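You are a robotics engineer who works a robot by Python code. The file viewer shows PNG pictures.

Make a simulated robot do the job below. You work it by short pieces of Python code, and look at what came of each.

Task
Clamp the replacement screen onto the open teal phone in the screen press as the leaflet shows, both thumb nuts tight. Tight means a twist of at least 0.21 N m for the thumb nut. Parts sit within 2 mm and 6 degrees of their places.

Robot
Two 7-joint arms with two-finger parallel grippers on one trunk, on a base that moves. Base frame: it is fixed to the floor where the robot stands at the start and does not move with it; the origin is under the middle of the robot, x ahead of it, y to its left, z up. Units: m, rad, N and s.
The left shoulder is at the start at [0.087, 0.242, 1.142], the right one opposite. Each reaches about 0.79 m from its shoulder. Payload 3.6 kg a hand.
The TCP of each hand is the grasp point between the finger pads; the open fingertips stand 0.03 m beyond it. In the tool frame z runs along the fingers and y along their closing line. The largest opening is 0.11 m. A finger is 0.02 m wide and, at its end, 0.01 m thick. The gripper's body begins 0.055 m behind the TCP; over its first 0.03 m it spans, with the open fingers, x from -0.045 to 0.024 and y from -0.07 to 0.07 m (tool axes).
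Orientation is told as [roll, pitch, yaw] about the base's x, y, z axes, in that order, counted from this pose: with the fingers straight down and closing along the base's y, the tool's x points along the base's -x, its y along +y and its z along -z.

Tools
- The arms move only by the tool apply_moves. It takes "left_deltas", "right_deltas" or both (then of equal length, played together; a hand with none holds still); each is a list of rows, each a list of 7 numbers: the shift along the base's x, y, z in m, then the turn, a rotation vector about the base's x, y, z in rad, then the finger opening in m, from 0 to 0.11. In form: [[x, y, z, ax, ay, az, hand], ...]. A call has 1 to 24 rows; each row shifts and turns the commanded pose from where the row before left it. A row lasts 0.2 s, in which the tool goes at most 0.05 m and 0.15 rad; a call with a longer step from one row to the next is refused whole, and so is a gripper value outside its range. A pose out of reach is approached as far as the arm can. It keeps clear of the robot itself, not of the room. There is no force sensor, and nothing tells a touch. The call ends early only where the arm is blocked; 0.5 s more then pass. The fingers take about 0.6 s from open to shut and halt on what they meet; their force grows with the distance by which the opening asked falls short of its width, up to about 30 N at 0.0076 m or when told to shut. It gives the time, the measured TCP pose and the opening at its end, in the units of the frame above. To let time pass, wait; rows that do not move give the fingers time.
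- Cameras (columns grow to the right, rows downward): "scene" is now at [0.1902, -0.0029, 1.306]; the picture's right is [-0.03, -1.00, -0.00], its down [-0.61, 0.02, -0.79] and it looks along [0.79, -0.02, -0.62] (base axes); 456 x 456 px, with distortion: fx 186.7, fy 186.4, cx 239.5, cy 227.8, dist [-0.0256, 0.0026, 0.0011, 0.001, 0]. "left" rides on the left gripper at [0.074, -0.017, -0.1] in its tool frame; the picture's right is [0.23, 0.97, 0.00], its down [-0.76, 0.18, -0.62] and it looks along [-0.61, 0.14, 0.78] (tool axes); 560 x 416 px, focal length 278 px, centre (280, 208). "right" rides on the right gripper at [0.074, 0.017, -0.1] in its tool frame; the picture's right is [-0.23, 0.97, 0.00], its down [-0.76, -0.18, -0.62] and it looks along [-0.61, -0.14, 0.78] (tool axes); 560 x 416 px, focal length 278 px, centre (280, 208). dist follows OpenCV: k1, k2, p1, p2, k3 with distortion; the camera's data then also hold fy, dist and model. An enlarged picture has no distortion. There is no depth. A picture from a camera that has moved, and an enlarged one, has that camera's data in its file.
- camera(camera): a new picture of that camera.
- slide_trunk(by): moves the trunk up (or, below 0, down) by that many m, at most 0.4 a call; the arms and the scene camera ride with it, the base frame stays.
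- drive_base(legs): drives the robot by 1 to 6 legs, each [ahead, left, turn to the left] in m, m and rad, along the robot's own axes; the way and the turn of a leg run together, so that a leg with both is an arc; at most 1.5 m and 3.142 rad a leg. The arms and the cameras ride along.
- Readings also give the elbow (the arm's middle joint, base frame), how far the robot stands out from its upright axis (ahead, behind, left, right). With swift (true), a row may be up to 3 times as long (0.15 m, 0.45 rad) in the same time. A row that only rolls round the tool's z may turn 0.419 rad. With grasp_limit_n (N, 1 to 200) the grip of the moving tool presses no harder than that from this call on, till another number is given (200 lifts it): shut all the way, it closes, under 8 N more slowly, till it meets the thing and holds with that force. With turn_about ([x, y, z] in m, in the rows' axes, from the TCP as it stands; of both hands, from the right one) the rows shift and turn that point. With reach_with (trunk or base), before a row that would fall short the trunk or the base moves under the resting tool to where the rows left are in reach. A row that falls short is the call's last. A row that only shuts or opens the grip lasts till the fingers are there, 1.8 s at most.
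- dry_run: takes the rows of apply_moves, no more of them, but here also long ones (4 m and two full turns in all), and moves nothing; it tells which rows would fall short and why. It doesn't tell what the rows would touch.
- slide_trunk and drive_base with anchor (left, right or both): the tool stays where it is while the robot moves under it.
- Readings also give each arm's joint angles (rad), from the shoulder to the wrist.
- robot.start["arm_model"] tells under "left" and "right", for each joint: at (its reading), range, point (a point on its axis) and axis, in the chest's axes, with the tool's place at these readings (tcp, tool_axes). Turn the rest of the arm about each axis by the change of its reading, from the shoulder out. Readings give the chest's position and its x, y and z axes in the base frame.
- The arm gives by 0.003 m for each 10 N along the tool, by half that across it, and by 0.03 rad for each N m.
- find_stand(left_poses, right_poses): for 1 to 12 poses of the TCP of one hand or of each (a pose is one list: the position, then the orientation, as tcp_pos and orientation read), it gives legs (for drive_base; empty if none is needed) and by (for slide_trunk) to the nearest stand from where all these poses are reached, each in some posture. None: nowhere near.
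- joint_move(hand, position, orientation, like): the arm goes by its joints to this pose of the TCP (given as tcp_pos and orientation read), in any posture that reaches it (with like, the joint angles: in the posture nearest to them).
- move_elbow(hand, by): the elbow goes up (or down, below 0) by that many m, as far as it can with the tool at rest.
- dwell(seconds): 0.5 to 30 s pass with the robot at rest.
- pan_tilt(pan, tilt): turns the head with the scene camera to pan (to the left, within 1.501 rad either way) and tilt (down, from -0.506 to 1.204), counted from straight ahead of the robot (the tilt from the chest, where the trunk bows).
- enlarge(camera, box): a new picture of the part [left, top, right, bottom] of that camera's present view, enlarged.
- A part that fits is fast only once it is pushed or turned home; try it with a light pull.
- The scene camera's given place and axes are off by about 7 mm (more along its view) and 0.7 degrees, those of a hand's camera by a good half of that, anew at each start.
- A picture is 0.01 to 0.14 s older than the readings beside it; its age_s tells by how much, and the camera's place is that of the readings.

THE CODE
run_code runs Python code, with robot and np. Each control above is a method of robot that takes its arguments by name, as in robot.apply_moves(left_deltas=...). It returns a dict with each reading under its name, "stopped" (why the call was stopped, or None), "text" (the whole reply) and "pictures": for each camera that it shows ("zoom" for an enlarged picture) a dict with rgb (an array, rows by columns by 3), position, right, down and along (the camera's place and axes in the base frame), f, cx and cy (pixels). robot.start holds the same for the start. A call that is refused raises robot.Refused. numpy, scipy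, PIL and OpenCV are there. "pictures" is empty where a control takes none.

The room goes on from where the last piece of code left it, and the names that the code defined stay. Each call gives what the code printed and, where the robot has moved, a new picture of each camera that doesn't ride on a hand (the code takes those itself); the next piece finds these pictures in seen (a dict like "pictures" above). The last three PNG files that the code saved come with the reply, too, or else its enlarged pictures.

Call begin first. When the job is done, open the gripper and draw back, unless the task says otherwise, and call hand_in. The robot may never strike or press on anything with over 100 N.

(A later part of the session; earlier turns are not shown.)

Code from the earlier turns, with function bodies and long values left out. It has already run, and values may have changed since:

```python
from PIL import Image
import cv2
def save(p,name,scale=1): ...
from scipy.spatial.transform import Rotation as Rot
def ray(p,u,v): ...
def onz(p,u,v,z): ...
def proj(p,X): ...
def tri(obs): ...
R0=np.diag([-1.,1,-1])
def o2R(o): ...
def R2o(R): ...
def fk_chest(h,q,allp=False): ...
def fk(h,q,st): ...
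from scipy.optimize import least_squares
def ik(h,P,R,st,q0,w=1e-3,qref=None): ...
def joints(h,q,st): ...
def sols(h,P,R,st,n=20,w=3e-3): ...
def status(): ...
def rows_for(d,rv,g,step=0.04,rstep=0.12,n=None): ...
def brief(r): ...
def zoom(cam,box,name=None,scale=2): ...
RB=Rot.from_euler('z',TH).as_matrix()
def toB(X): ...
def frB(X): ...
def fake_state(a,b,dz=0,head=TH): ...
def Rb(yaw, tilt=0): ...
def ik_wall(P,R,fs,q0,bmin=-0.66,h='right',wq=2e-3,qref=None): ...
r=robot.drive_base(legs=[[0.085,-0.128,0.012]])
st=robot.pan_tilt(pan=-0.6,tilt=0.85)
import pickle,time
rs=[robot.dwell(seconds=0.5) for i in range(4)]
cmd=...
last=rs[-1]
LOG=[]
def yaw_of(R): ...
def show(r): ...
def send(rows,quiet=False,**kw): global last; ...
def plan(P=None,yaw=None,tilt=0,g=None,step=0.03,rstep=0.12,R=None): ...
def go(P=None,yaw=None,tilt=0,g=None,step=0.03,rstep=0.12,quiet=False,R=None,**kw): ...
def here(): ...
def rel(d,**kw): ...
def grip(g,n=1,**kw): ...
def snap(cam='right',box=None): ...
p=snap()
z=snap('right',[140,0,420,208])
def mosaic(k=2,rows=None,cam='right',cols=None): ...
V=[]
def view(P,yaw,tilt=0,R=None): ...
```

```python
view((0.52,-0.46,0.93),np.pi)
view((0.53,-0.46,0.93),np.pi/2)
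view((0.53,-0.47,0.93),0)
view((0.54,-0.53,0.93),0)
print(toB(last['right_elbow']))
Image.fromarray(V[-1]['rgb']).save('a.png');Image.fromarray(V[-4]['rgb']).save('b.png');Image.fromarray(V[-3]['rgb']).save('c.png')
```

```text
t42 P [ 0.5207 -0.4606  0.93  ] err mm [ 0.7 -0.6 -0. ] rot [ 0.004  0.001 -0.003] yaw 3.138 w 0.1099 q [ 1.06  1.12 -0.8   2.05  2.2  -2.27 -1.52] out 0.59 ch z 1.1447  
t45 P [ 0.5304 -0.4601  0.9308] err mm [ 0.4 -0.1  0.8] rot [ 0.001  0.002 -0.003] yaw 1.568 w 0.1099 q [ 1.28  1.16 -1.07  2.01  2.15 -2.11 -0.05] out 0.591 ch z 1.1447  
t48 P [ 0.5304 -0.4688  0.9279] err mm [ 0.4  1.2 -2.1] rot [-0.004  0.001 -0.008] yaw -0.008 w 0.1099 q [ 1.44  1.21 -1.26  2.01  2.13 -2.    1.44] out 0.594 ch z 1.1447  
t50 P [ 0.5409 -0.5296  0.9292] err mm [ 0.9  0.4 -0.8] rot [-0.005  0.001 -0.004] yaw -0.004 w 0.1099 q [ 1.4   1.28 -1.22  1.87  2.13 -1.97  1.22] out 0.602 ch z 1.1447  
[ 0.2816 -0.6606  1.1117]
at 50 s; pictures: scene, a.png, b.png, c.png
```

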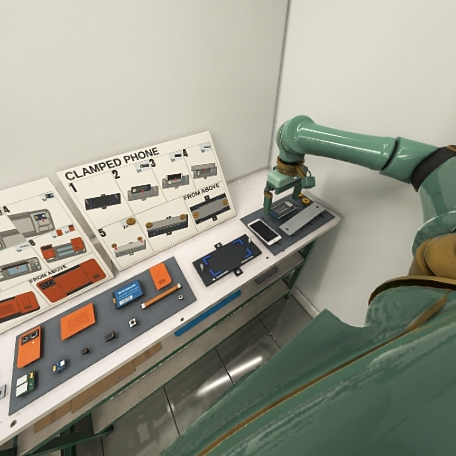

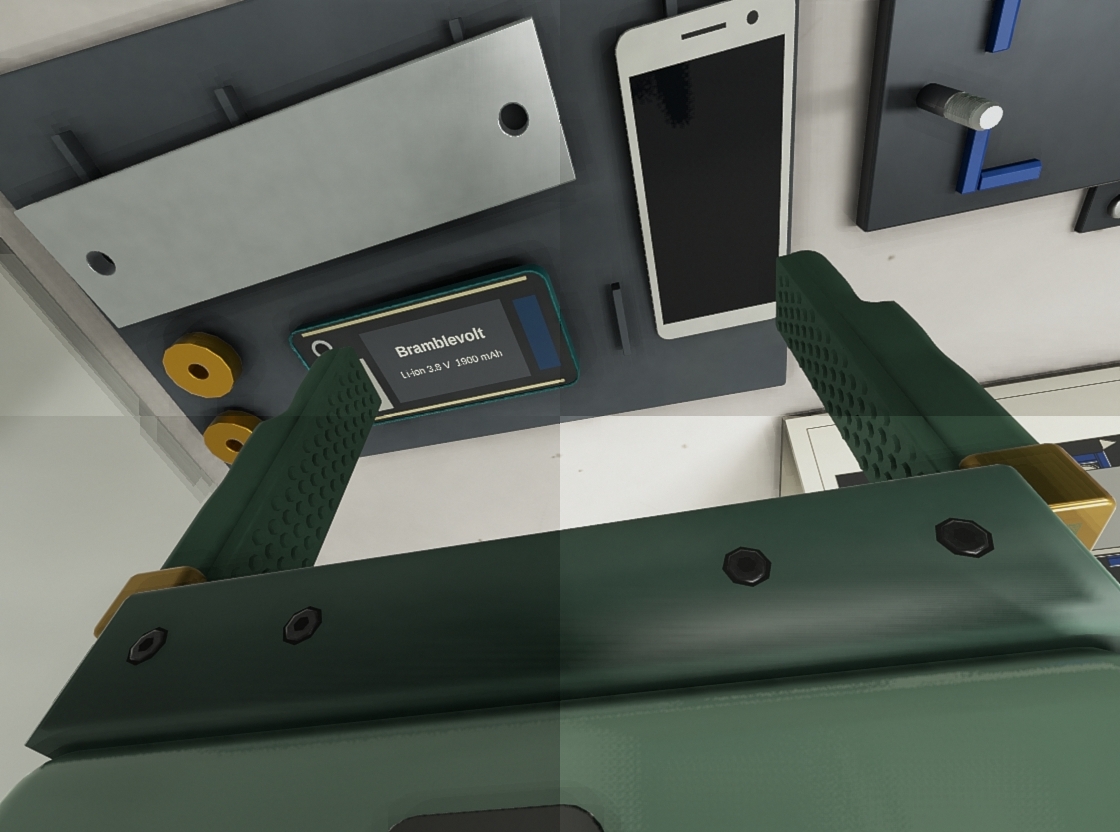

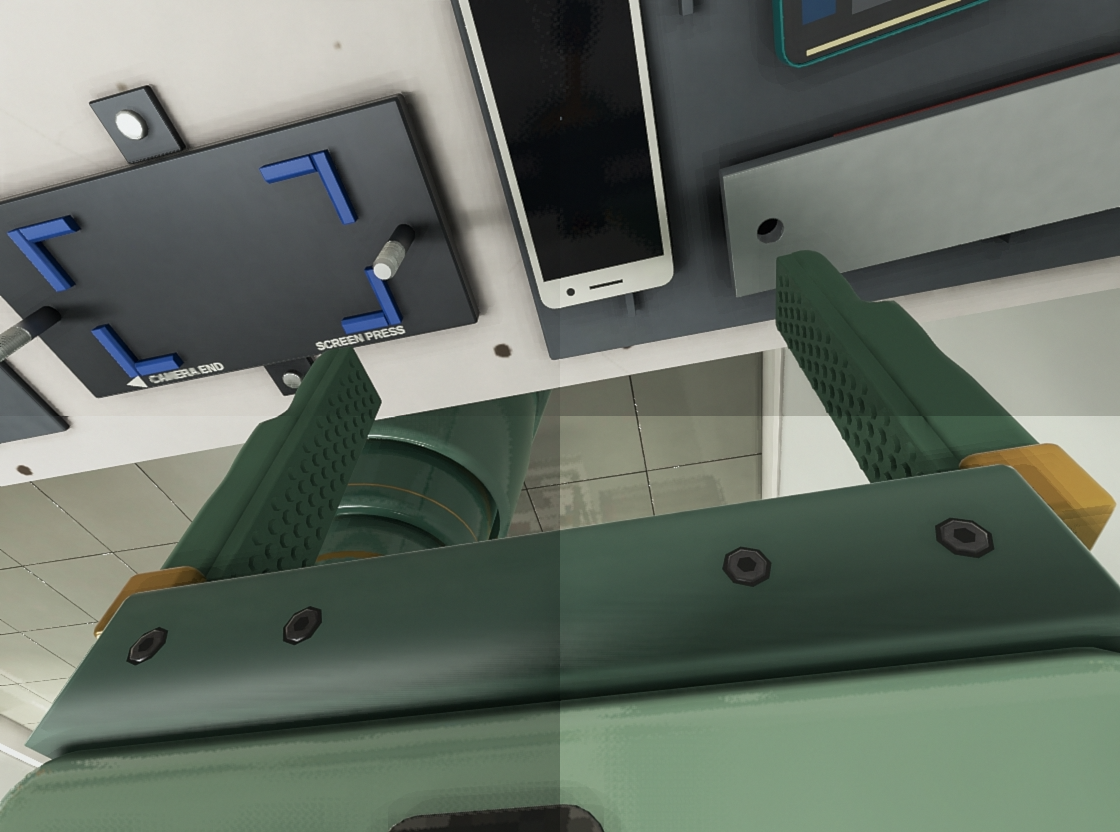

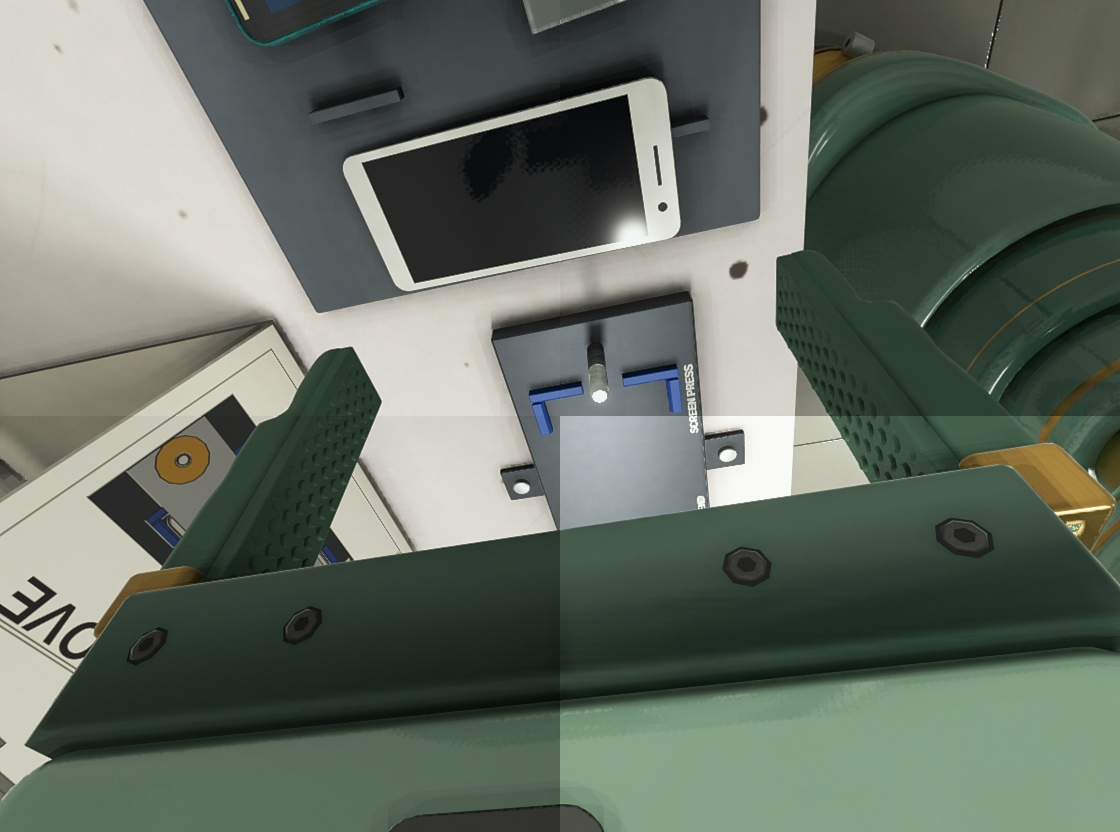

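```python
# nominal hand-eye from the reported camera data
HE_t=np.mean([v['mR'].T@(v['position']-v['mP']) for v in V],0)
HE_R=Rot.from_matrix([v['mR'].T@np.array([v['right'],v['down'],v['along']]).T for v in V]).mean().as_matrix()
print(HE_t, np.std([v['mR'].T@(v['position']-v['mP']) for v in V],0))
he={'t':HE_t.copy(),'R':HE_R.copy(),'fs':1.0}
def camB(v):
    "camera pose in bench frame"
    P=v.get('fP',None)
    if P is None: P=toB((v['mP']+v['cP'])/2); R=RB.T@v['mR']
    else: R=v['fR']
    return P+R@he['t'],R@he['R']
def pB(v,X):
    o,R=camB(v); c=(np.atleast_2d(X)-o)@R
    return c[:,:2]/c[:,2:]*v['f']*he['fs']+[v['cx']-0.5,v['cy']-0.5]
def rB(v,uv):
    o,R=camB(v); uv=np.atleast_2d(uv); d=np.c_[(uv-[v['cx']-0.5,v['cy']-0.5])/(v['f']*he['fs']),np.ones(len(uv))]@R.T
    return o,d
def zB_(v,uv,z):
    o,d=rB(v,uv); return o+d*((z-o[2])/d[:,2:])
def ortho(v,z,a0,a1,b0,b1,res=0.00025,img=None):
    # picture: up = +a, left = +b
    bs=np.arange(b1,b0,-res); as_=np.arange(a1,a0,-res)
    Bm,Am=np.meshgrid(bs,as_); X=np.stack([Am.ravel(),Bm.ravel(),np.full(Am.size,z)],1)
    uv=pB(v,X).astype(np.float32).reshape(*Am.shape,2)
    return cv2.remap(v['rgb'] if img is None else img,uv[...,0],uv[...,1],cv2.INTER_LINEAR)
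gm=np.full((832,1120),255,np.uint8)
cv2.fillPoly(gm,[np.array([(0,730),(90,610),(160,555),(250,410),(320,338),(360,340),(392,400),(325,555),(860,470),(768,330),(768,245),(820,242),(905,295),(1040,435),(1120,440),(1120,832),(0,832)])],0)
gm[:3]=0;gm[:,:3]=0;gm[:,-3:]=0
ext=(0.43,0.645,-0.75,-0.10); res=0.0003; Z0=0.806
O=[cv2.cvtColor(ortho(v,Z0,*ext,res),cv2.COLOR_RGB2GRAY) for v in V]; OM=[cv2.erode((ortho(v,Z0,*ext,res,gm)>250).astype(np.uint8),np.ones((31,31))) for v in V]
tracks=[]; hw=14; sr=45; used=[]
for i in range(len(V)):
    pts=cv2.goodFeaturesToTrack(O[i],80,0.03,20,mask=OM[i],blockSize=7)
    for (x,y) in pts[:,0].astype(int):
        if min(x,y)<hw+1 or x>=O[i].shape[1]-hw-1 or y>=O[i].shape[0]-hw-1: continue
        T=O[i][y-hw:y+hw+1,x-hw:x+hw+1]; tr={i:(x,y)}
        for j in range(len(V)):
            if j==i: continue
            x0,y0=max(0,x-sr-hw),max(0,y-sr-hw); S=O[j][y0:y+sr+hw+1,x0:x+sr+hw+1]
            M=cv2.matchTemplate(S,T,cv2.TM_CCOEFF_NORMED); _,mx,_,(px,py)=cv2.minMaxLoc(M)
            if mx<0.88 or px in(0,M.shape[1]-1) or py in(0,M.shape[0]-1) or not OM[j][y0+py+hw,x0+px+hw]: continue
            M2=M.copy(); M2[max(0,py-6):py+7,max(0,px-6):px+7]=-1
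            if M2.max()>mx-0.06: continue
            dx=0.5*(M[py,px-1]-M[py,px+1])/(M[py,px-1]-2*mx+M[py,px+1]); dy=0.5*(M[py-1,px]-M[py+1,px])/(M[py-1,px]-2*mx+M[py+1,px])
            tr[j]=(x0+px+hw+dx,y0+py+hw+dy)
        if len(tr)>=3: tracks.append({j:pB(V[j],[ext[1]-p[1]*res,ext[3]-p[0]*res,Z0])[0] for j,p in tr.items()})
print(len(tracks),[sum(j in t for t in tracks) for j in range(len(V))])
```

```text
[ 0.0739  0.017  -0.1002] [0.0012 0.0014 0.0007]
562 [438, 292, 381, 466, 291, 301, 261, 292, 245, 236, 246, 171, 133]
at 50 s; pictures: none, as the robot has not moved
```

```python
from scipy.sparse import lil_matrix
def triB(obs):
    A=np.zeros((3,3));b=np.zeros(3)
    for v,uv in obs:
        o,d=rB(v,uv); d=d[0]/np.linalg.norm(d[0]);M=np.eye(3)-np.outer(d,d);A+=M;b+=M@o
    X=np.linalg.solve(A,b); return X,np.array([pB(v,X)[0]-uv for v,uv in obs])
def BA(V,tracks,freef=False):
    nv=len(V); X0=np.array([triB([(V[j],uv) for j,uv in t.items()])[0] for t in tracks])
    vi=np.array([j for t in tracks for j in t]); pi=np.array([k for k,t in enumerate(tracks) for j in t]); UV=np.array([uv for t in tracks for uv in t.values()])
    P0=np.array([toB((v['mP']+v['cP'])/2) for v in V]); R0s=np.array([RB.T@v['mR'] for v in V])
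    F=np.array([v['f'] for v in V]); Cc=np.array([[v['cx']-.5,v['cy']-.5] for v in V])
    def unpack(x):
        t=HE_t+x[:3]*1e-3; R=HE_R@Rot.from_rotvec(x[3:6]*5e-3).as_matrix(); fs=1+x[6]*1e-3
        d=x[7:7+6*nv].reshape(nv,6); P=P0+d[:,:3]*1e-3; Rv=Rot.from_rotvec(d[:,3:]*5e-3).as_matrix()@R0s
        return t,R,fs,d,P,Rv,X0+x[7+6*nv:].reshape(-1,3)*1e-3
    def f(x):
        t,R,fs,d,P,Rv,X=unpack(x); o=P+Rv@t; Rc=Rv@R
        c=np.einsum('ni,nij->nj',X[pi]-o[vi],Rc[vi]); e=(c[:,:2]/c[:,2:]*F[vi,None]*fs+Cc[vi]-UV).ravel()/0.7
        e=np.sign(e)*np.sqrt(np.log1p(e*e))
        return np.r_[e*0.7,(d/np.array([.5,.5,.5,.4,.4,.4])).ravel(),x[:3]/4,x[3:6]/2,x[6]/(10 if freef else 0.1)]
    n=7+6*nv+3*len(tracks); m=2*len(vi)+6*nv+7; S=lil_matrix((m,n),dtype=int)
    for k in range(len(vi)):
        S[2*k:2*k+2,:7]=1; S[2*k:2*k+2,7+6*vi[k]:13+6*vi[k]]=1; S[2*k:2*k+2,7+6*nv+3*pi[k]:10+6*nv+3*pi[k]]=1
    for k in range(6*nv): S[2*len(vi)+k,7+k]=1
    for k in range(7): S[2*len(vi)+6*nv+k,k]=1
    from scipy.optimize._numdiff import approx_derivative,group_columns
    from scipy.sparse.linalg import spsolve
    import scipy.sparse as sp
    S=S.tocsr(); g=group_columns(S); x=np.zeros(n); lam=1e-2; r0=f(x)
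    for it in range(60):
        J=approx_derivative(f,x,method='2-point',abs_step=1e-5,sparsity=(S,g)); H=(J.T@J).tocsc()
        for _ in range(8):
            dx=-spsolve(H+lam*sp.eye(n,format='csc'),J.T@r0); r1=f(x+dx)
            if r1@r1<r0@r0: x=x+dx; r0=r1; lam=max(lam/3,1e-4); break
            lam*=5
    t,R,fs,d,P,Rv,X=unpack(x); he.update(t=t,R=R,fs=fs)
    for v,p,r_ in zip(V,P,Rv): v['fP']=p; v['fR']=r_
    print('he mm',x[:3],'rot deg',np.degrees(x[3:6]*5e-3),'fs',fs); print('pose corr std',d.std(0)*[1,1,1,5,5,5],'mean',d.mean(0)*[1,1,1,5,5,5])
    err=[np.array([np.linalg.norm(pB(V[j],X[k])[0]-uv) for j,uv in t_.items()]) for k,t_ in enumerate(tracks)]
    print('median err',np.median(np.concatenate(err)))
    return X,err,d
t0=time.time()
X,err,d=BA(V,tracks)
tr2=[{j:uv for (j,uv),e in zip(t.items(),er) if e<1.5} for t,er in zip(tracks,err)]; tr2=[t for t in tr2 if len(t)>=3]
X,err,d=BA(V,tr2,True); print(len(tr2),time.time()-t0); print(np.round(d*[1,1,1,5,5,5],1))
```

```text
he mm [-0.161   0.3286  0.2948] rot deg [-0.1275 -0.1257 -0.1353] fs 0.9999946186946349
pose corr std [0.2676 0.3727 0.4223 1.1909 0.7893 0.9095] mean [0.0003 0.0003 0.0001 0.0153 0.0327 0.1006]
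median err 0.15026643909371515
he mm [-0.1394  0.3351  0.3001] rot deg [-0.1454 -0.128  -0.1278] fs 0.9993797653824769
pose corr std [0.2627 0.3681 0.4188 0.9809 0.8074 0.9175] mean [0.0003 0.0002 0.0001 0.0032 0.0334 0.1004]
median err 0.1342866111332802
544 26.202884912490845
[[-0.1  0.7  0.4 -1.5  0.5 -2. ]
 [ 0.3  0.   0.2 -0.3 -0.6 -0. ]
 [ 0.4 -0.1 -0.4  0.2  1.4  0.2]
 [ 0.  -0.8  0.9 -1.4  0.1  1.8]
 [ 0.1 -0.3 -0.   1.2 -1.3 -0.5]
 [-0.4  0.2 -0.3  0.1 -1.1  0.3]
 [-0.1 -0.3 -0.3  0.  -0.  -0.2]
 [ 0.4  0.2 -0.1  0.8 -1.2 -0.2]
 [ 0.1  0.5 -0.3 -0.1  0.4  1.3]
 [-0.1 -0.3  0.4 -0.5  0.7  1.2]
 [-0.1  0.1 -0.8 -1.   0.8 -0.4]
 [-0.5  0.1  0.3  0.2  0.1  0.1]
 [ 0.1  0.1 -0.1  2.2  0.7 -0.3]]
at 50 s; pictures: none, as the robot has not moved
```

```python
from PIL import ImageDraw
def gridimg(img,a0,a1,b0,b1,res,stepm=0.01,lab=1):
    im=Image.fromarray(img); d=ImageDraw.Draw(im)
    for k in range(int(np.ceil(a0/stepm)),int(a1/stepm)+1):
        y=(a1-k*stepm)/res; d.line([(0,y),(8,y)],fill=(255,0,0)); 
        if k%lab==0: d.text((10,y-5),'%.0f'%(k*stepm*1e3),fill=(255,0,0))
    for k in range(int(np.ceil(b0/stepm)),int(np.floor(b1/stepm))+1):
        x=(b1-k*stepm)/res; d.line([(x,0),(x,8)],fill=(255,0,0))
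        if k%lab==0: d.text((x-12,10),'%.0f'%(k*stepm*1e3),fill=(255,0,0))
    return im
def omed(idx,z,e,res):
    ims=[ortho(V[i],z,*e,res).astype(np.float32) for i in idx]; ms=[ortho(V[i],z,*e,res,gm)>250 for i in idx]
    A=np.array(ims); A[~np.array(ms)]=np.nan
    import warnings
    with warnings.catch_warnings():
        warnings.simplefilter('ignore'); return np.nan_to_num(np.nanmedian(A,0)).astype(np.uint8)
e=(0.42,0.66,-0.76,-0.20); rs_=0.00035
im=gridimg(omed(range(13),0.805,e,rs_),*e,rs_,0.02); d=ImageDraw.Draw(im); done=[]
for x,t in sorted(zip(X,tr2),key=lambda q:-len(q[1])):
    if any(np.linalg.norm(x-y)<0.013 for y in done): continue
    done.append(x); u,v=(e[3]-x[1])/rs_,(e[1]-x[0])/rs_; d.ellipse([u-2,v-2,u+2,v+2],fill=(0,255,0)); d.text((u+3,v),'%.1f'%(x[2]*1e3),fill=(255,128,0))
im.save('a.png')
```

```text
at 50 s; pictures: a.png
```

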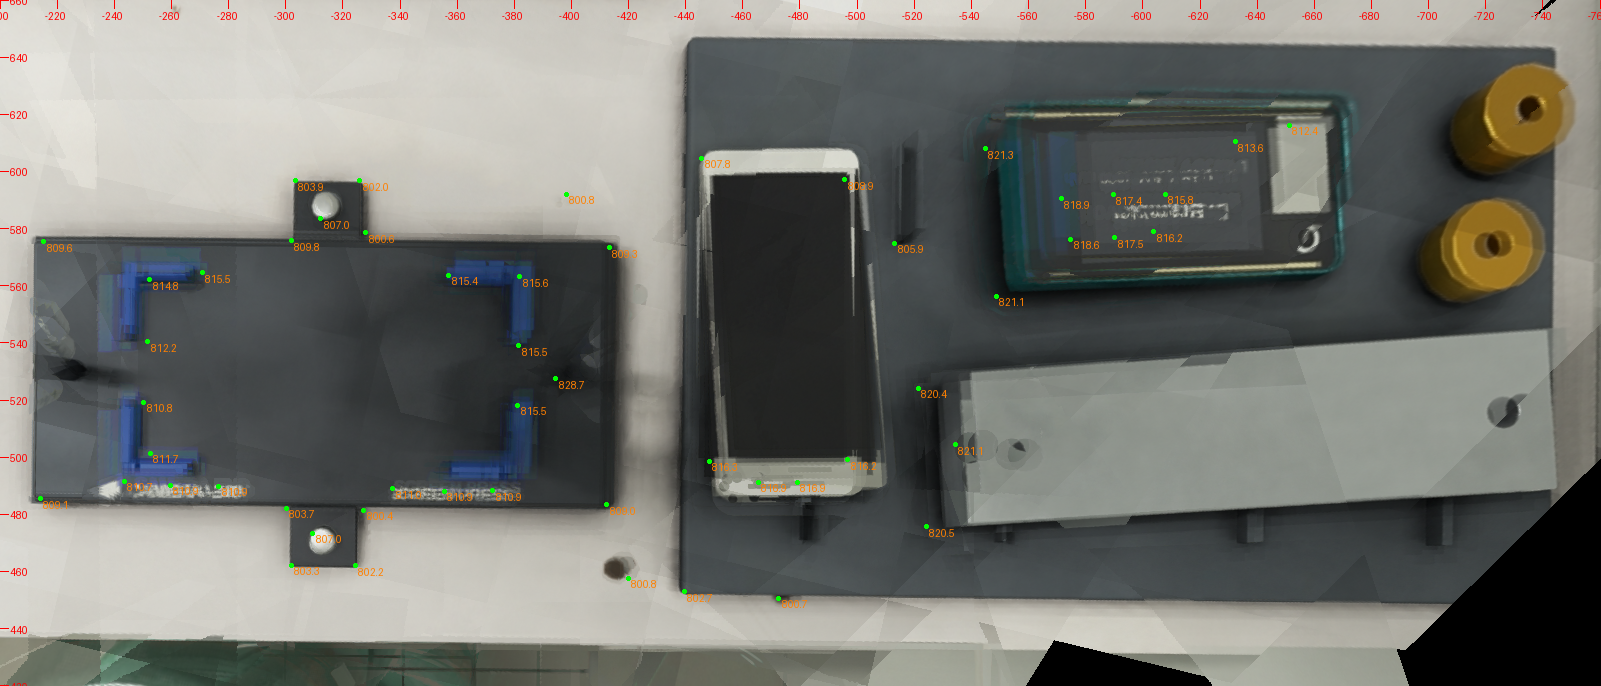

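```python
r=robot.move_elbow(hand='right',by=-0.09); last=r; show(r); print(toB(r['right_elbow']))
view((0.56,-0.56,0.92),-0.7); print(toB(last['right_elbow']))
```

```text
t51 P [ 0.5411 -0.5295  0.9292] err mm [ 1.1  0.5 -0.8] rot [-0.003 -0.001 -0.004] yaw -0.004 w 0.1099 q [ 0.8   1.05 -0.39  1.87  2.25 -2.55  1.52] out 0.583 ch z 1.1449  
[ 0.2882 -0.6348  1.0224]
t52 P [ 0.5603 -0.5599  0.9172] err mm [ 0.3  0.1 -2.8] rot [ 0.001  0.004 -0.004] yaw -0.704 w 0.1099 q [ 0.88  1.09 -0.5   1.73  2.12 -2.36  1.97] out 0.585 ch z 1.1449  
[ 0.2915 -0.6372  1.0381]
at 52 s; pictures: scene, 143_zoom.png, 144_zoom.png, 145_zoom.png
```

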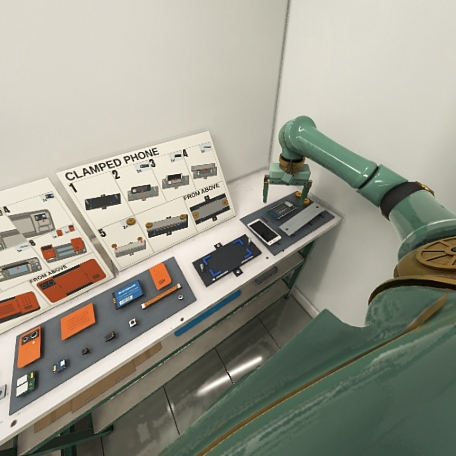

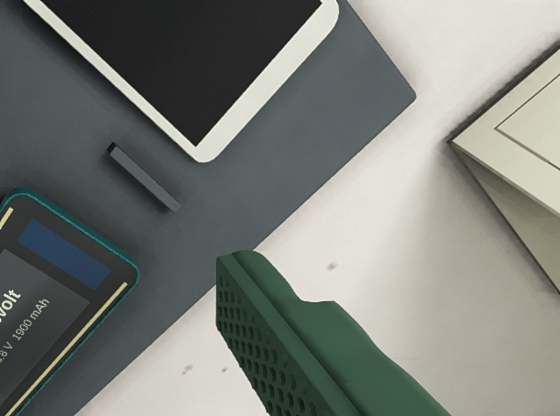

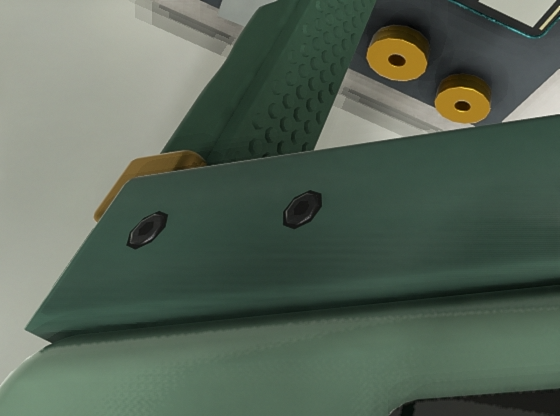

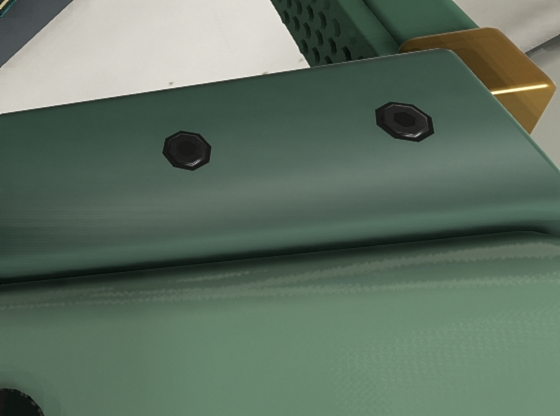

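```python
view((0.59,-0.60,0.92),0.0); print(toB(last['right_elbow']))
view((0.56,-0.60,0.92),0.9); print(toB(last['right_elbow']))
go((0.57,-0.61,0.92),0)
view((0.585,-0.62,0.91),-np.pi/2); print(toB(last['right_elbow']))
Image.fromarray(V[-1]['rgb']).save('a.png');Image.fromarray(V[-2]['rgb']).save('b.png');Image.fromarray(V[-3]['rgb']).save('c.png')
```

```text
t54 P [ 0.5897 -0.6013  0.9195] err mm [-0.3 -1.3 -0.5] rot [ 0.003  0.001 -0.   ] yaw 0.000 w 0.1099 q [ 0.93  0.99 -0.42  1.5   2.06 -2.46  1.13] out 0.567 ch z 1.1447  
[ 0.3138 -0.6225  1.0249]
t56 P [ 0.5598 -0.5999  0.9199] err mm [-0.2  0.1 -0.1] rot [-0.001 -0.002 -0.005] yaw 0.895 w 0.1099 q [ 0.79  1.06 -0.33  1.64  2.1  -2.46  0.28] out 0.579 ch z 1.1449  
[ 0.284  -0.6357  1.0245]
t58 P [ 0.5695 -0.6096  0.9183] err mm [-0.5  0.4 -1.7] rot [-0.005  0.004 -0.001] yaw -0.001 w 0.1099 q [ 0.91  1.12 -0.51  1.57  2.06 -2.31  1.06] out 0.585 ch z 1.1463  
t62 P [ 0.5857 -0.6208  0.9095] err mm [ 0.7 -0.8 -0.5] rot [-0.003 -0.001 -0.004] yaw -1.575 w 0.1099 q [ 1.06  1.14 -0.72  1.46  2.01 -2.15  2.5 ] out 0.585 ch z 1.1455  
[ 0.2977 -0.6422  1.0613]
at 61 s; pictures: scene, a.png, b.png, c.png
```

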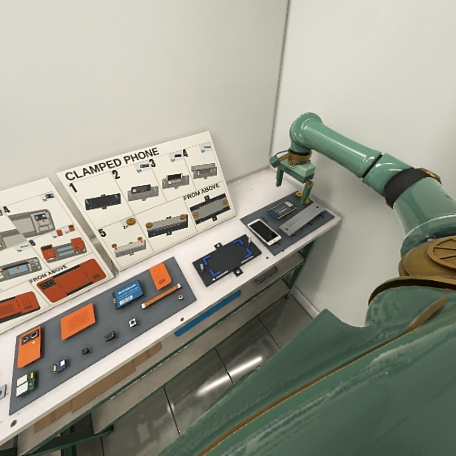

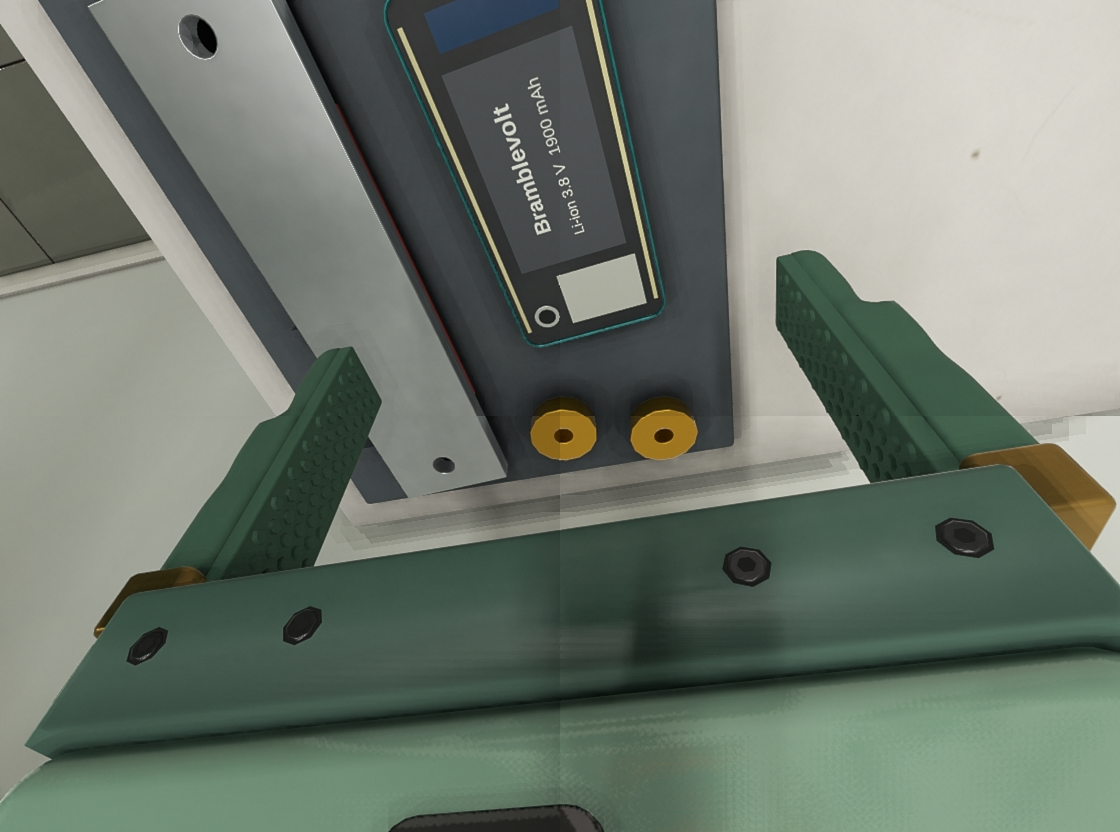

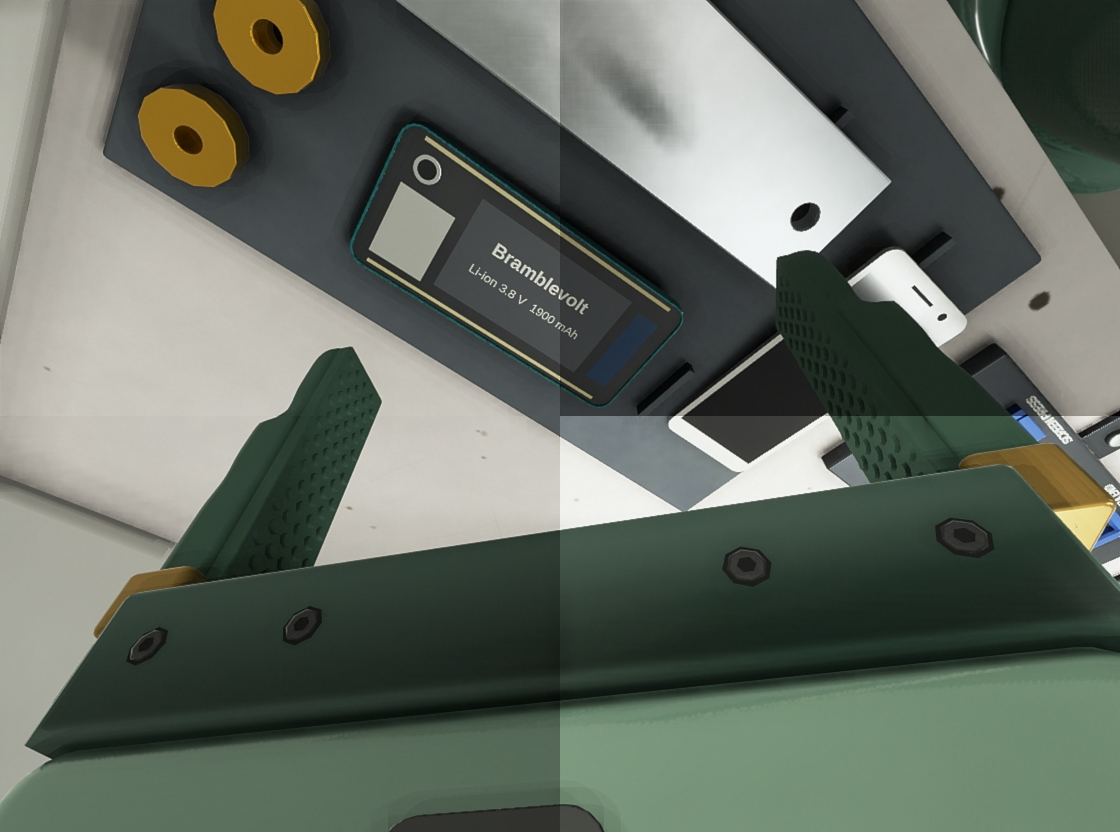

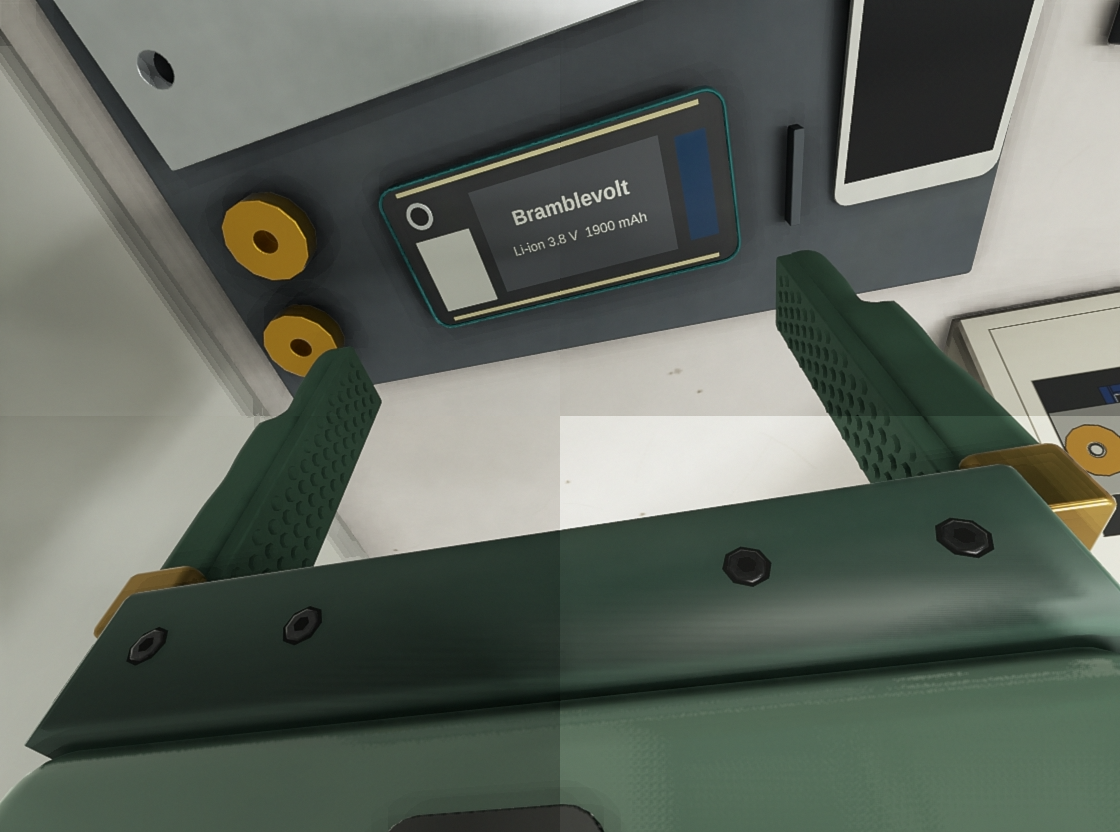

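```python
def track(idx,ext,Zp,res=0.00025,hw=12,sr=16,nf=60,thr=0.9,minv=3):
    O={i:cv2.cvtColor(ortho(V[i],Zp,*ext,res),cv2.COLOR_RGB2GRAY) for i in idx}; OM={i:cv2.erode((ortho(V[i],Zp,*ext,res,gm)>250).astype(np.uint8),np.ones((2*hw+3,2*hw+3))) for i in idx}
    out=[]; seenp=[]
    for i in idx:
        if OM[i].sum()==0: continue
        pts=cv2.goodFeaturesToTrack(O[i],nf,0.02,14,mask=OM[i],blockSize=7)
        if pts is None: continue
        for (x,y) in pts[:,0].astype(int):
            if min(x,y)<hw+1 or x>=O[i].shape[1]-hw-1 or y>=O[i].shape[0]-hw-1: continue
            if any(abs(x-u)+abs(y-w)<8 for u,w in seenp): continue
            T=O[i][y-hw:y+hw+1,x-hw:x+hw+1]; tr={i:(x,y)}
            for j in idx:
                if j==i: continue
                x0,y0=max(0,x-sr-hw),max(0,y-sr-hw); S=O[j][y0:y+sr+hw+1,x0:x+sr+hw+1]
                M=cv2.matchTemplate(S,T,cv2.TM_CCOEFF_NORMED); _,mx,_,(px,py)=cv2.minMaxLoc(M)
                if mx<thr or px in(0,M.shape[1]-1) or py in(0,M.shape[0]-1) or not OM[j][y0+py+hw,x0+px+hw]: continue
                M2=M.copy(); M2[max(0,py-6):py+7,max(0,px-6):px+7]=-1
                if M2.max()>mx-0.06: continue
                dx=0.5*(M[py,px-1]-M[py,px+1])/(M[py,px-1]-2*mx+M[py,px+1]); dy=0.5*(M[py-1,px]-M[py+1,px])/(M[py-1,px]-2*mx+M[py+1,px])
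                tr[j]=(x0+px+hw+dx,y0+py+hw+dy)
            if len(tr)>=minv: seenp.append((x,y)); out.append({j:pB(V[j],[ext[1]-p[1]*res,ext[3]-p[0]*res,Zp])[0] for j,p in tr.items()})
    return out
allv=list(range(len(V)))
tp=track(allv,(0.55,0.63,-0.675,-0.535),0.816,sr=24); ts=track(allv,(0.475,0.615,-0.51,-0.435),0.812,sr=24); tn=track(allv,(0.46,0.65,-0.745,-0.51),0.819,thr=0.88); tb=track(allv,(0.44,0.70,-0.75,-0.2),0.801,res=0.0003,nf=40)
print(len(tp),len(ts),len(tn),len(tb))
allt=tr2[::2]+tp+ts+tn+tb
X,err,d=BA(V,allt,True)
allt=[{j:uv for (j,uv),e in zip(t.items(),er) if e<1.2} for t,er in zip(allt,err)]; allt=[t for t in allt if len(t)>=3]
X,err,d=BA(V,allt,True); print(np.round(d*[1,1,1,5,5,5],1)[-5:])
def fitplane(Pts):
    A=np.c_[Pts[:,:2]-Pts[:,:2].mean(0),np.ones(len(Pts))]
    s=least_squares(lambda c:(A@c-Pts[:,2])*1e3,[0,0,Pts[:,2].mean()],loss='cauchy',f_scale=0.2); return s.x,Pts[:,:2].mean(0),np.median(np.abs(s.fun)),len(Pts)
inb=lambda a0,a1,b0,b1:X[(X[:,0]>a0)&(X[:,0]<a1)&(X[:,1]>b0)&(X[:,1]<b1)]
print('phone',fitplane(inb(0.565,0.617,-0.66,-0.55)))
print('screen',fitplane(inb(0.487,0.61,-0.5,-0.445)))
print('plate',np.round(inb(0.47,0.545,-0.74,-0.515)*1e3,1))
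print('nuts',np.round(inb(0.55,0.64,-0.74,-0.69)*1e3,1))
```

```text
138 66 185 185
he mm [-0.1821  0.4115  0.3414] rot deg [-0.1315 -0.1513 -0.1124] fs 0.9990588218736898
pose corr std [0.271  0.3399 0.4608 0.958  0.7853 0.9266] mean [ 0.0003  0.0002  0.0001 -0.2274 -0.015   0.0617]
median err 0.10453343426932181
he mm [-0.1159  0.4061  0.3106] rot deg [-0.1464 -0.1482 -0.1043] fs 0.9990970348295046
pose corr std [0.2648 0.3362 0.4561 0.9029 0.7997 0.9315] mean [ 0.0002  0.0002  0.0001 -0.2368 -0.0168  0.0635]
median err 0.09956855329993237
[[ 0.  -0.1 -0.   2.1  1.1 -0.7]
 [ 0.2  0.3  0.  -0.3 -1.   0.4]
 [-0.3  0.1 -0.6 -0.3  0.4  1.2]
 [ 0.2  0.1 -0.9 -0.9  0.4  1.2]
 [ 0.2 -0.1  0.2  0.2  0.1 -0.5]]
phone (array([0.0017, 0.0865, 0.8157]), array([ 0.5882, -0.6118]), np.float64(0.050779405835199576), 259)
screen (array([-0.0752, -0.0003,  0.8143]), array([ 0.5255, -0.4731]), np.float64(0.05364209932534614), 97)
plate [[ 523.9 -521.4  820.5]
 [ 475.5 -524.6  820.6]
 [ 523.8 -521.5  820.5]
 [ 501.3 -542.2  821.4]
 [ 524.1 -521.7  820.5]
 [ 499.8 -533.4  820.7]
 [ 475.4 -524.5  820.6]
 [ 524.  -521.8  820.6]
 [ 523.9 -521.6  820.5]
 [ 496.4 -537.7  821.4]
 [ 502.6 -541.6  821.5]
 [ 496.7 -540.   821.5]
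 [ 475.6 -524.2  820.6]
 [ 523.9 -521.7  820.5]
 [ 498.1 -533.5  821.3]
 [ 501.8 -533.   821.2]
 [ 500.4 -542.1  821.2]
 [ 505.1 -539.   821.4]
 [ 496.6 -540.3  821.3]
 [ 495.8 -536.6  821.3]
 [ 503.8 -541.1  821.3]
 [ 524.1 -521.6  820.5]
 [ 499.4 -532.9  821.3]
 [ 475.5 -524.5  820.7]
 [ 504.  -539.7  821.4]
 [ 503.9 -534.2  821.2]
 [ 496.3 -537.7  821.5]
 [ 502.9 -541.7  821.3]
 [ 499.4 -542.2  821.3]
 [ 505.4 -538.7  821.5]
 [ 497.1 -540.4  821.3]
 [ 497.9 -533.1  821.2]
 [ 501.7 -532.9  821.3]
 [ 511.3 -710.4  827.1]
 [ 475.5 -524.4  820.7]
 [ 502.9 -533.2  821.3]
 [ 498.  -533.2  821.2]
 [ 496.  -536.3  821.3]
 [ 501.9 -541.   821.2]
 [ 495.8 -535.8  821.3]
 [ 495.1 -537.1  821.4]
 [ 523.6 -521.6  820.7]]
nuts [[ 566.8 -711.   820.2]
 [ 556.7 -695.6  820.1]
 [ 614.  -719.8  820.1]
 [ 611.3 -721.5  820.4]
 [ 568.2 -700.9  820.8]
 [ 562.4 -692.4  820.1]
 [ 562.6 -704.1  820.9]
 [ 607.3 -713.2  820.8]
 [ 611.6 -712.2  820.8]
 [ 576.1 -716.6  821. ]
 [ 598.6 -709.6  820. ]
 [ 569.8 -709.2  820.3]
 [ 609.7 -721.2  820.2]
 [ 606.5 -714.2  820.8]
 [ 565.4 -710.3  820.3]
 [ 568.8 -691.9  819.8]
 [ 553.5 -713.5  820.7]
 [ 569.1 -710.2  820.2]
 [ 565.4 -701.6  820.9]
 [ 563.7 -709.4  820.6]
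 [ 602.2 -704.3  820. ]
 [ 609.3 -712.1  820.8]
 [ 568.8 -702.6  820.9]]
at 61 s; pictures: none, as the robot has not moved
```

```python
def orthoP(v,O_,ex,ey,w,h,res,img=None):
    # picture centre O_, right = ex, up = ey
    xs=(np.arange(int(round(w/res)))-round(w/res)/2)*res; ys=-(np.arange(int(round(h/res)))-round(h/res)/2)*res
    Xm,Ym=np.meshgrid(xs,ys); P=O_+Xm.reshape(-1,1)*ex+Ym.reshape(-1,1)*ey
    uv=pB(v,P).astype(np.float32).reshape(*Xm.shape,2)
    return cv2.remap(v['rgb'] if img is None else img,uv[...,0],uv[...,1],cv2.INTER_CUBIC if img is None else cv2.INTER_LINEAR)
def omedP(idx,O_,ex,ey,w,h,res):
    A=np.array([orthoP(V[i],O_,ex,ey,w,h,res).astype(np.float32) for i in idx]); ms=np.array([orthoP(V[i],O_,ex,ey,w,h,res,gm)>250 for i in idx]); A[~ms]=np.nan
    import warnings
    with warnings.catch_warnings():
        warnings.simplefilter('ignore'); return np.nan_to_num(np.nanmedian(A,0)).astype(np.uint8)
def unit(x): x=np.array(x,float); return x/np.linalg.norm(x)
Oph=np.array([0.589,-0.604,0.8157+0.0865*0.0078]); exph=unit([0,-1,-0.0865]); eyph=unit([1,0,0.0])
Image.fromarray(omedP([11,12,13,14,15,16],Oph,exph,eyph,0.14,0.08,0.0001)).save('a.png')
Osc=np.array([0.546,-0.4735,0.8143-0.0752*0.0205]); exsc=unit([1,0,-0.0752]); eysc=unit([0,1,0])
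Image.fromarray(omedP([0,2,3,4,8,9,10,11,12,13],Osc,exsc,eysc,0.14,0.08,0.0001)).save('b.png')
Opr=np.array([0.529,-0.314,0.8155]); exb=np.array([0,-1.,0]); eyb=np.array([1.,0,0])
Image.fromarray(omedP(range(10),Opr,exb,eyb,0.16,0.09,0.0001)).save('c.png')
```

```text
at 61 s; pictures: a.png, b.png, c.png
```

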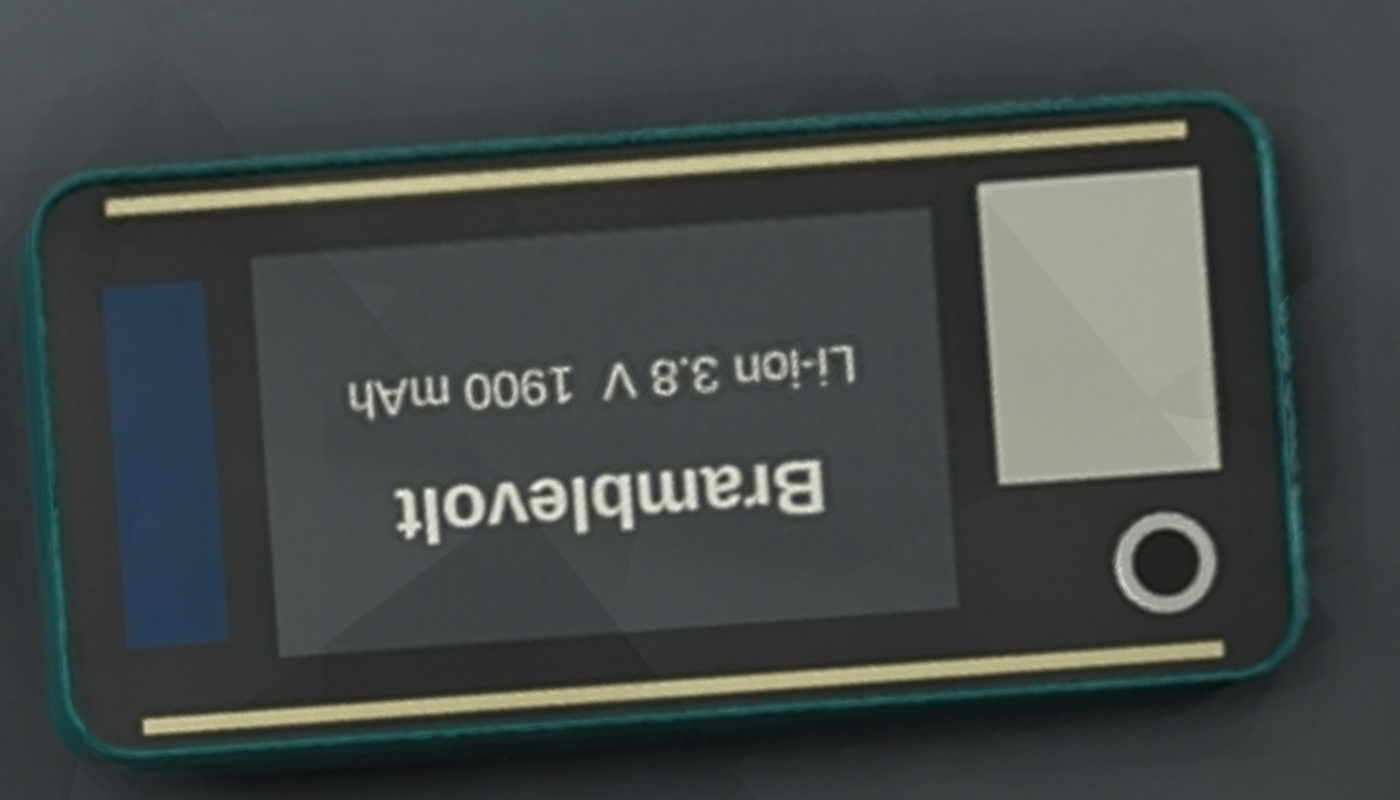

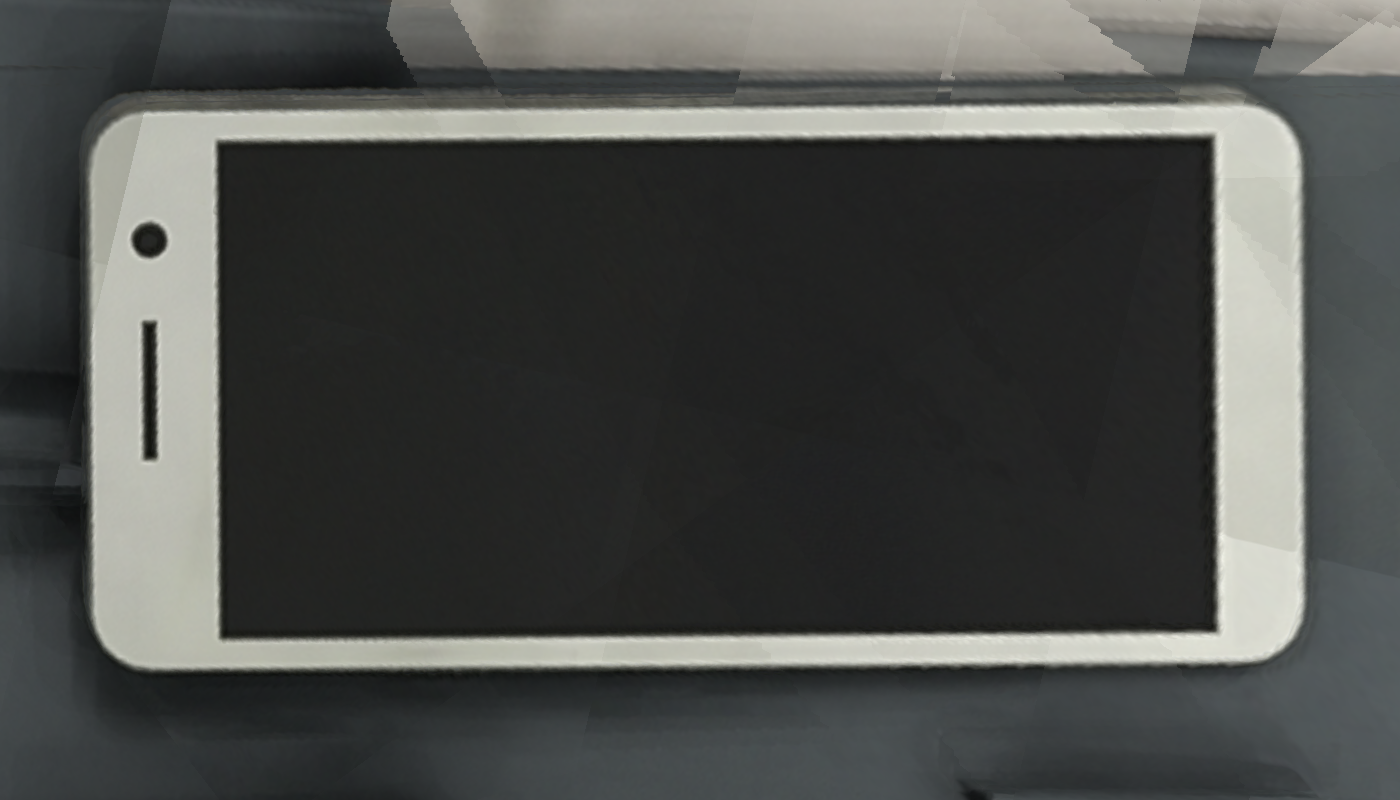

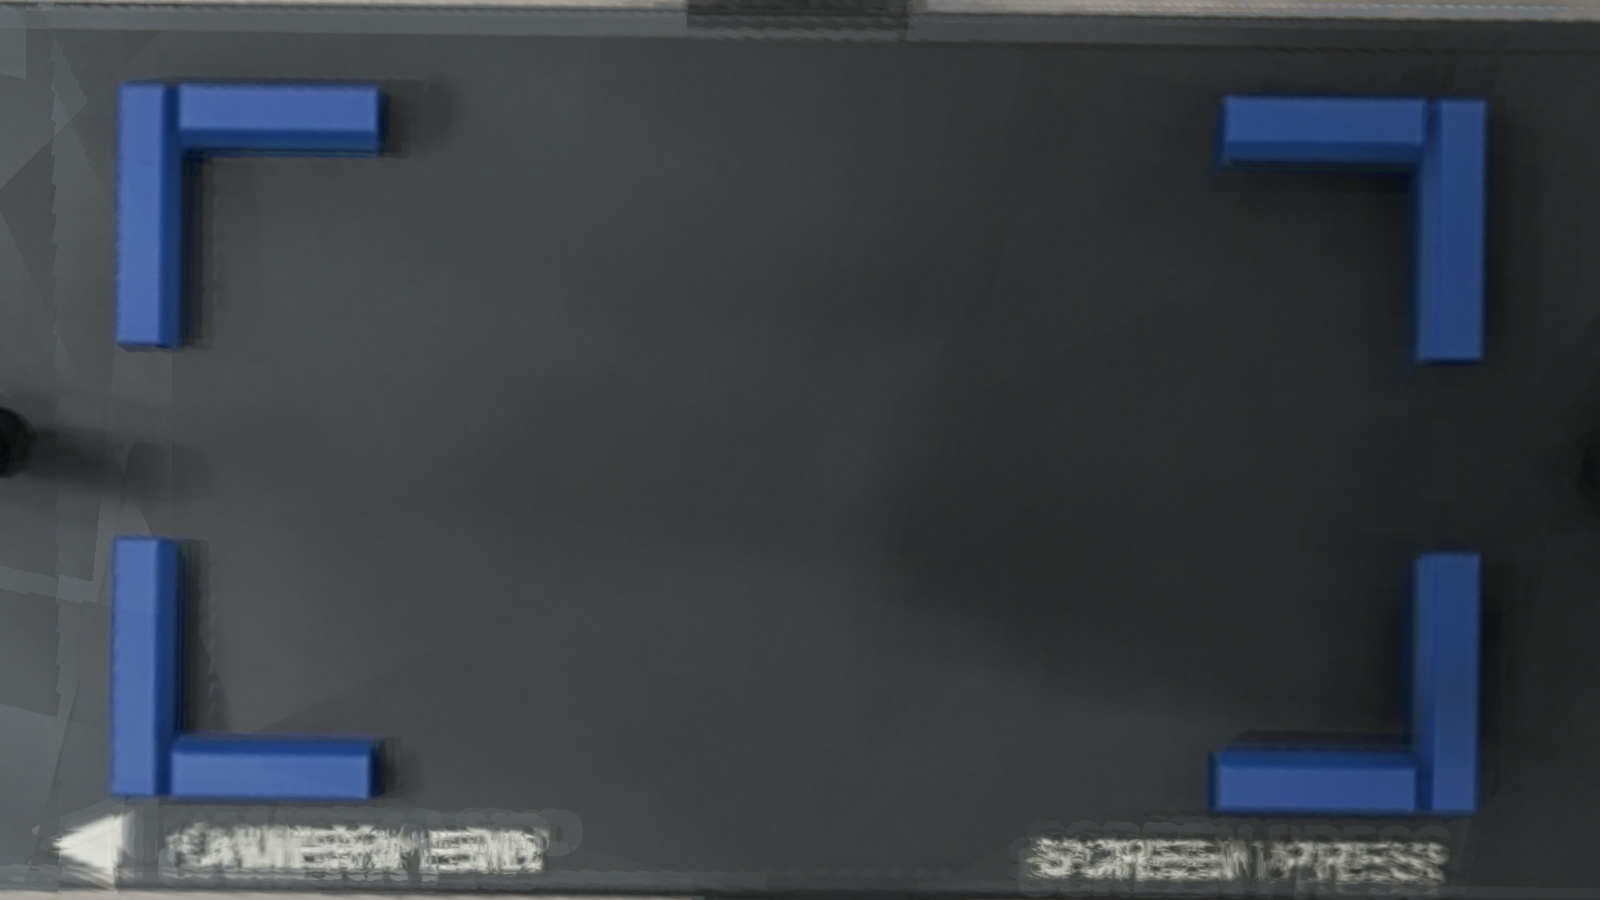

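```python
def toolray(v,uv):
    d=np.r_[(np.array(uv)-[v['cx']-0.5,v['cy']-0.5])/(v['f']*he['fs']),1]; return he['t'],he['R']@d
def tool_on(v,uv,ax,val):
    o,d=toolray(v,uv); return o+d*(val-o[ax])/d[ax]
for uv,y in [((777,258),0.055),((777,325),0.055),((351,348),-0.055),((381,401),-0.055)]: print(tool_on(V[-1],uv,1,y))
ez=np.array([0,0,1.])
rowsI=[]
# screen +b side
for i in (0,2,6): rowsI.append(orthoP(V[i],np.array([0.546,-0.4722+0.028,0.812]),np.array([1.,0,0]),ez,0.14,0.03,0.0001))
Image.fromarray(np.vstack(rowsI)).save('a.png')
rowsI=[]
for i in (2,11,12): rowsI.append(orthoP(V[i],np.array([0.5862-0.0293,-0.6005-0.002,0.812]),unit([0.0735,-1,0]),ez,0.14,0.03,0.0001))
Image.fromarray(np.vstack(rowsI)).save('b.png')
robot.pan_tilt(pan=-0.9,tilt=0.8)
z=snap('scene',[190,195,266,271]); save(z,'c.png',2.2)
```

```text
[0.0107 0.055  0.0259]
[-0.0074  0.055   0.0253]
[ 0.0101 -0.055   0.0268]
[-0.0085 -0.055   0.0273]
at 63 s; pictures: scene, a.png, b.png, c.png
```

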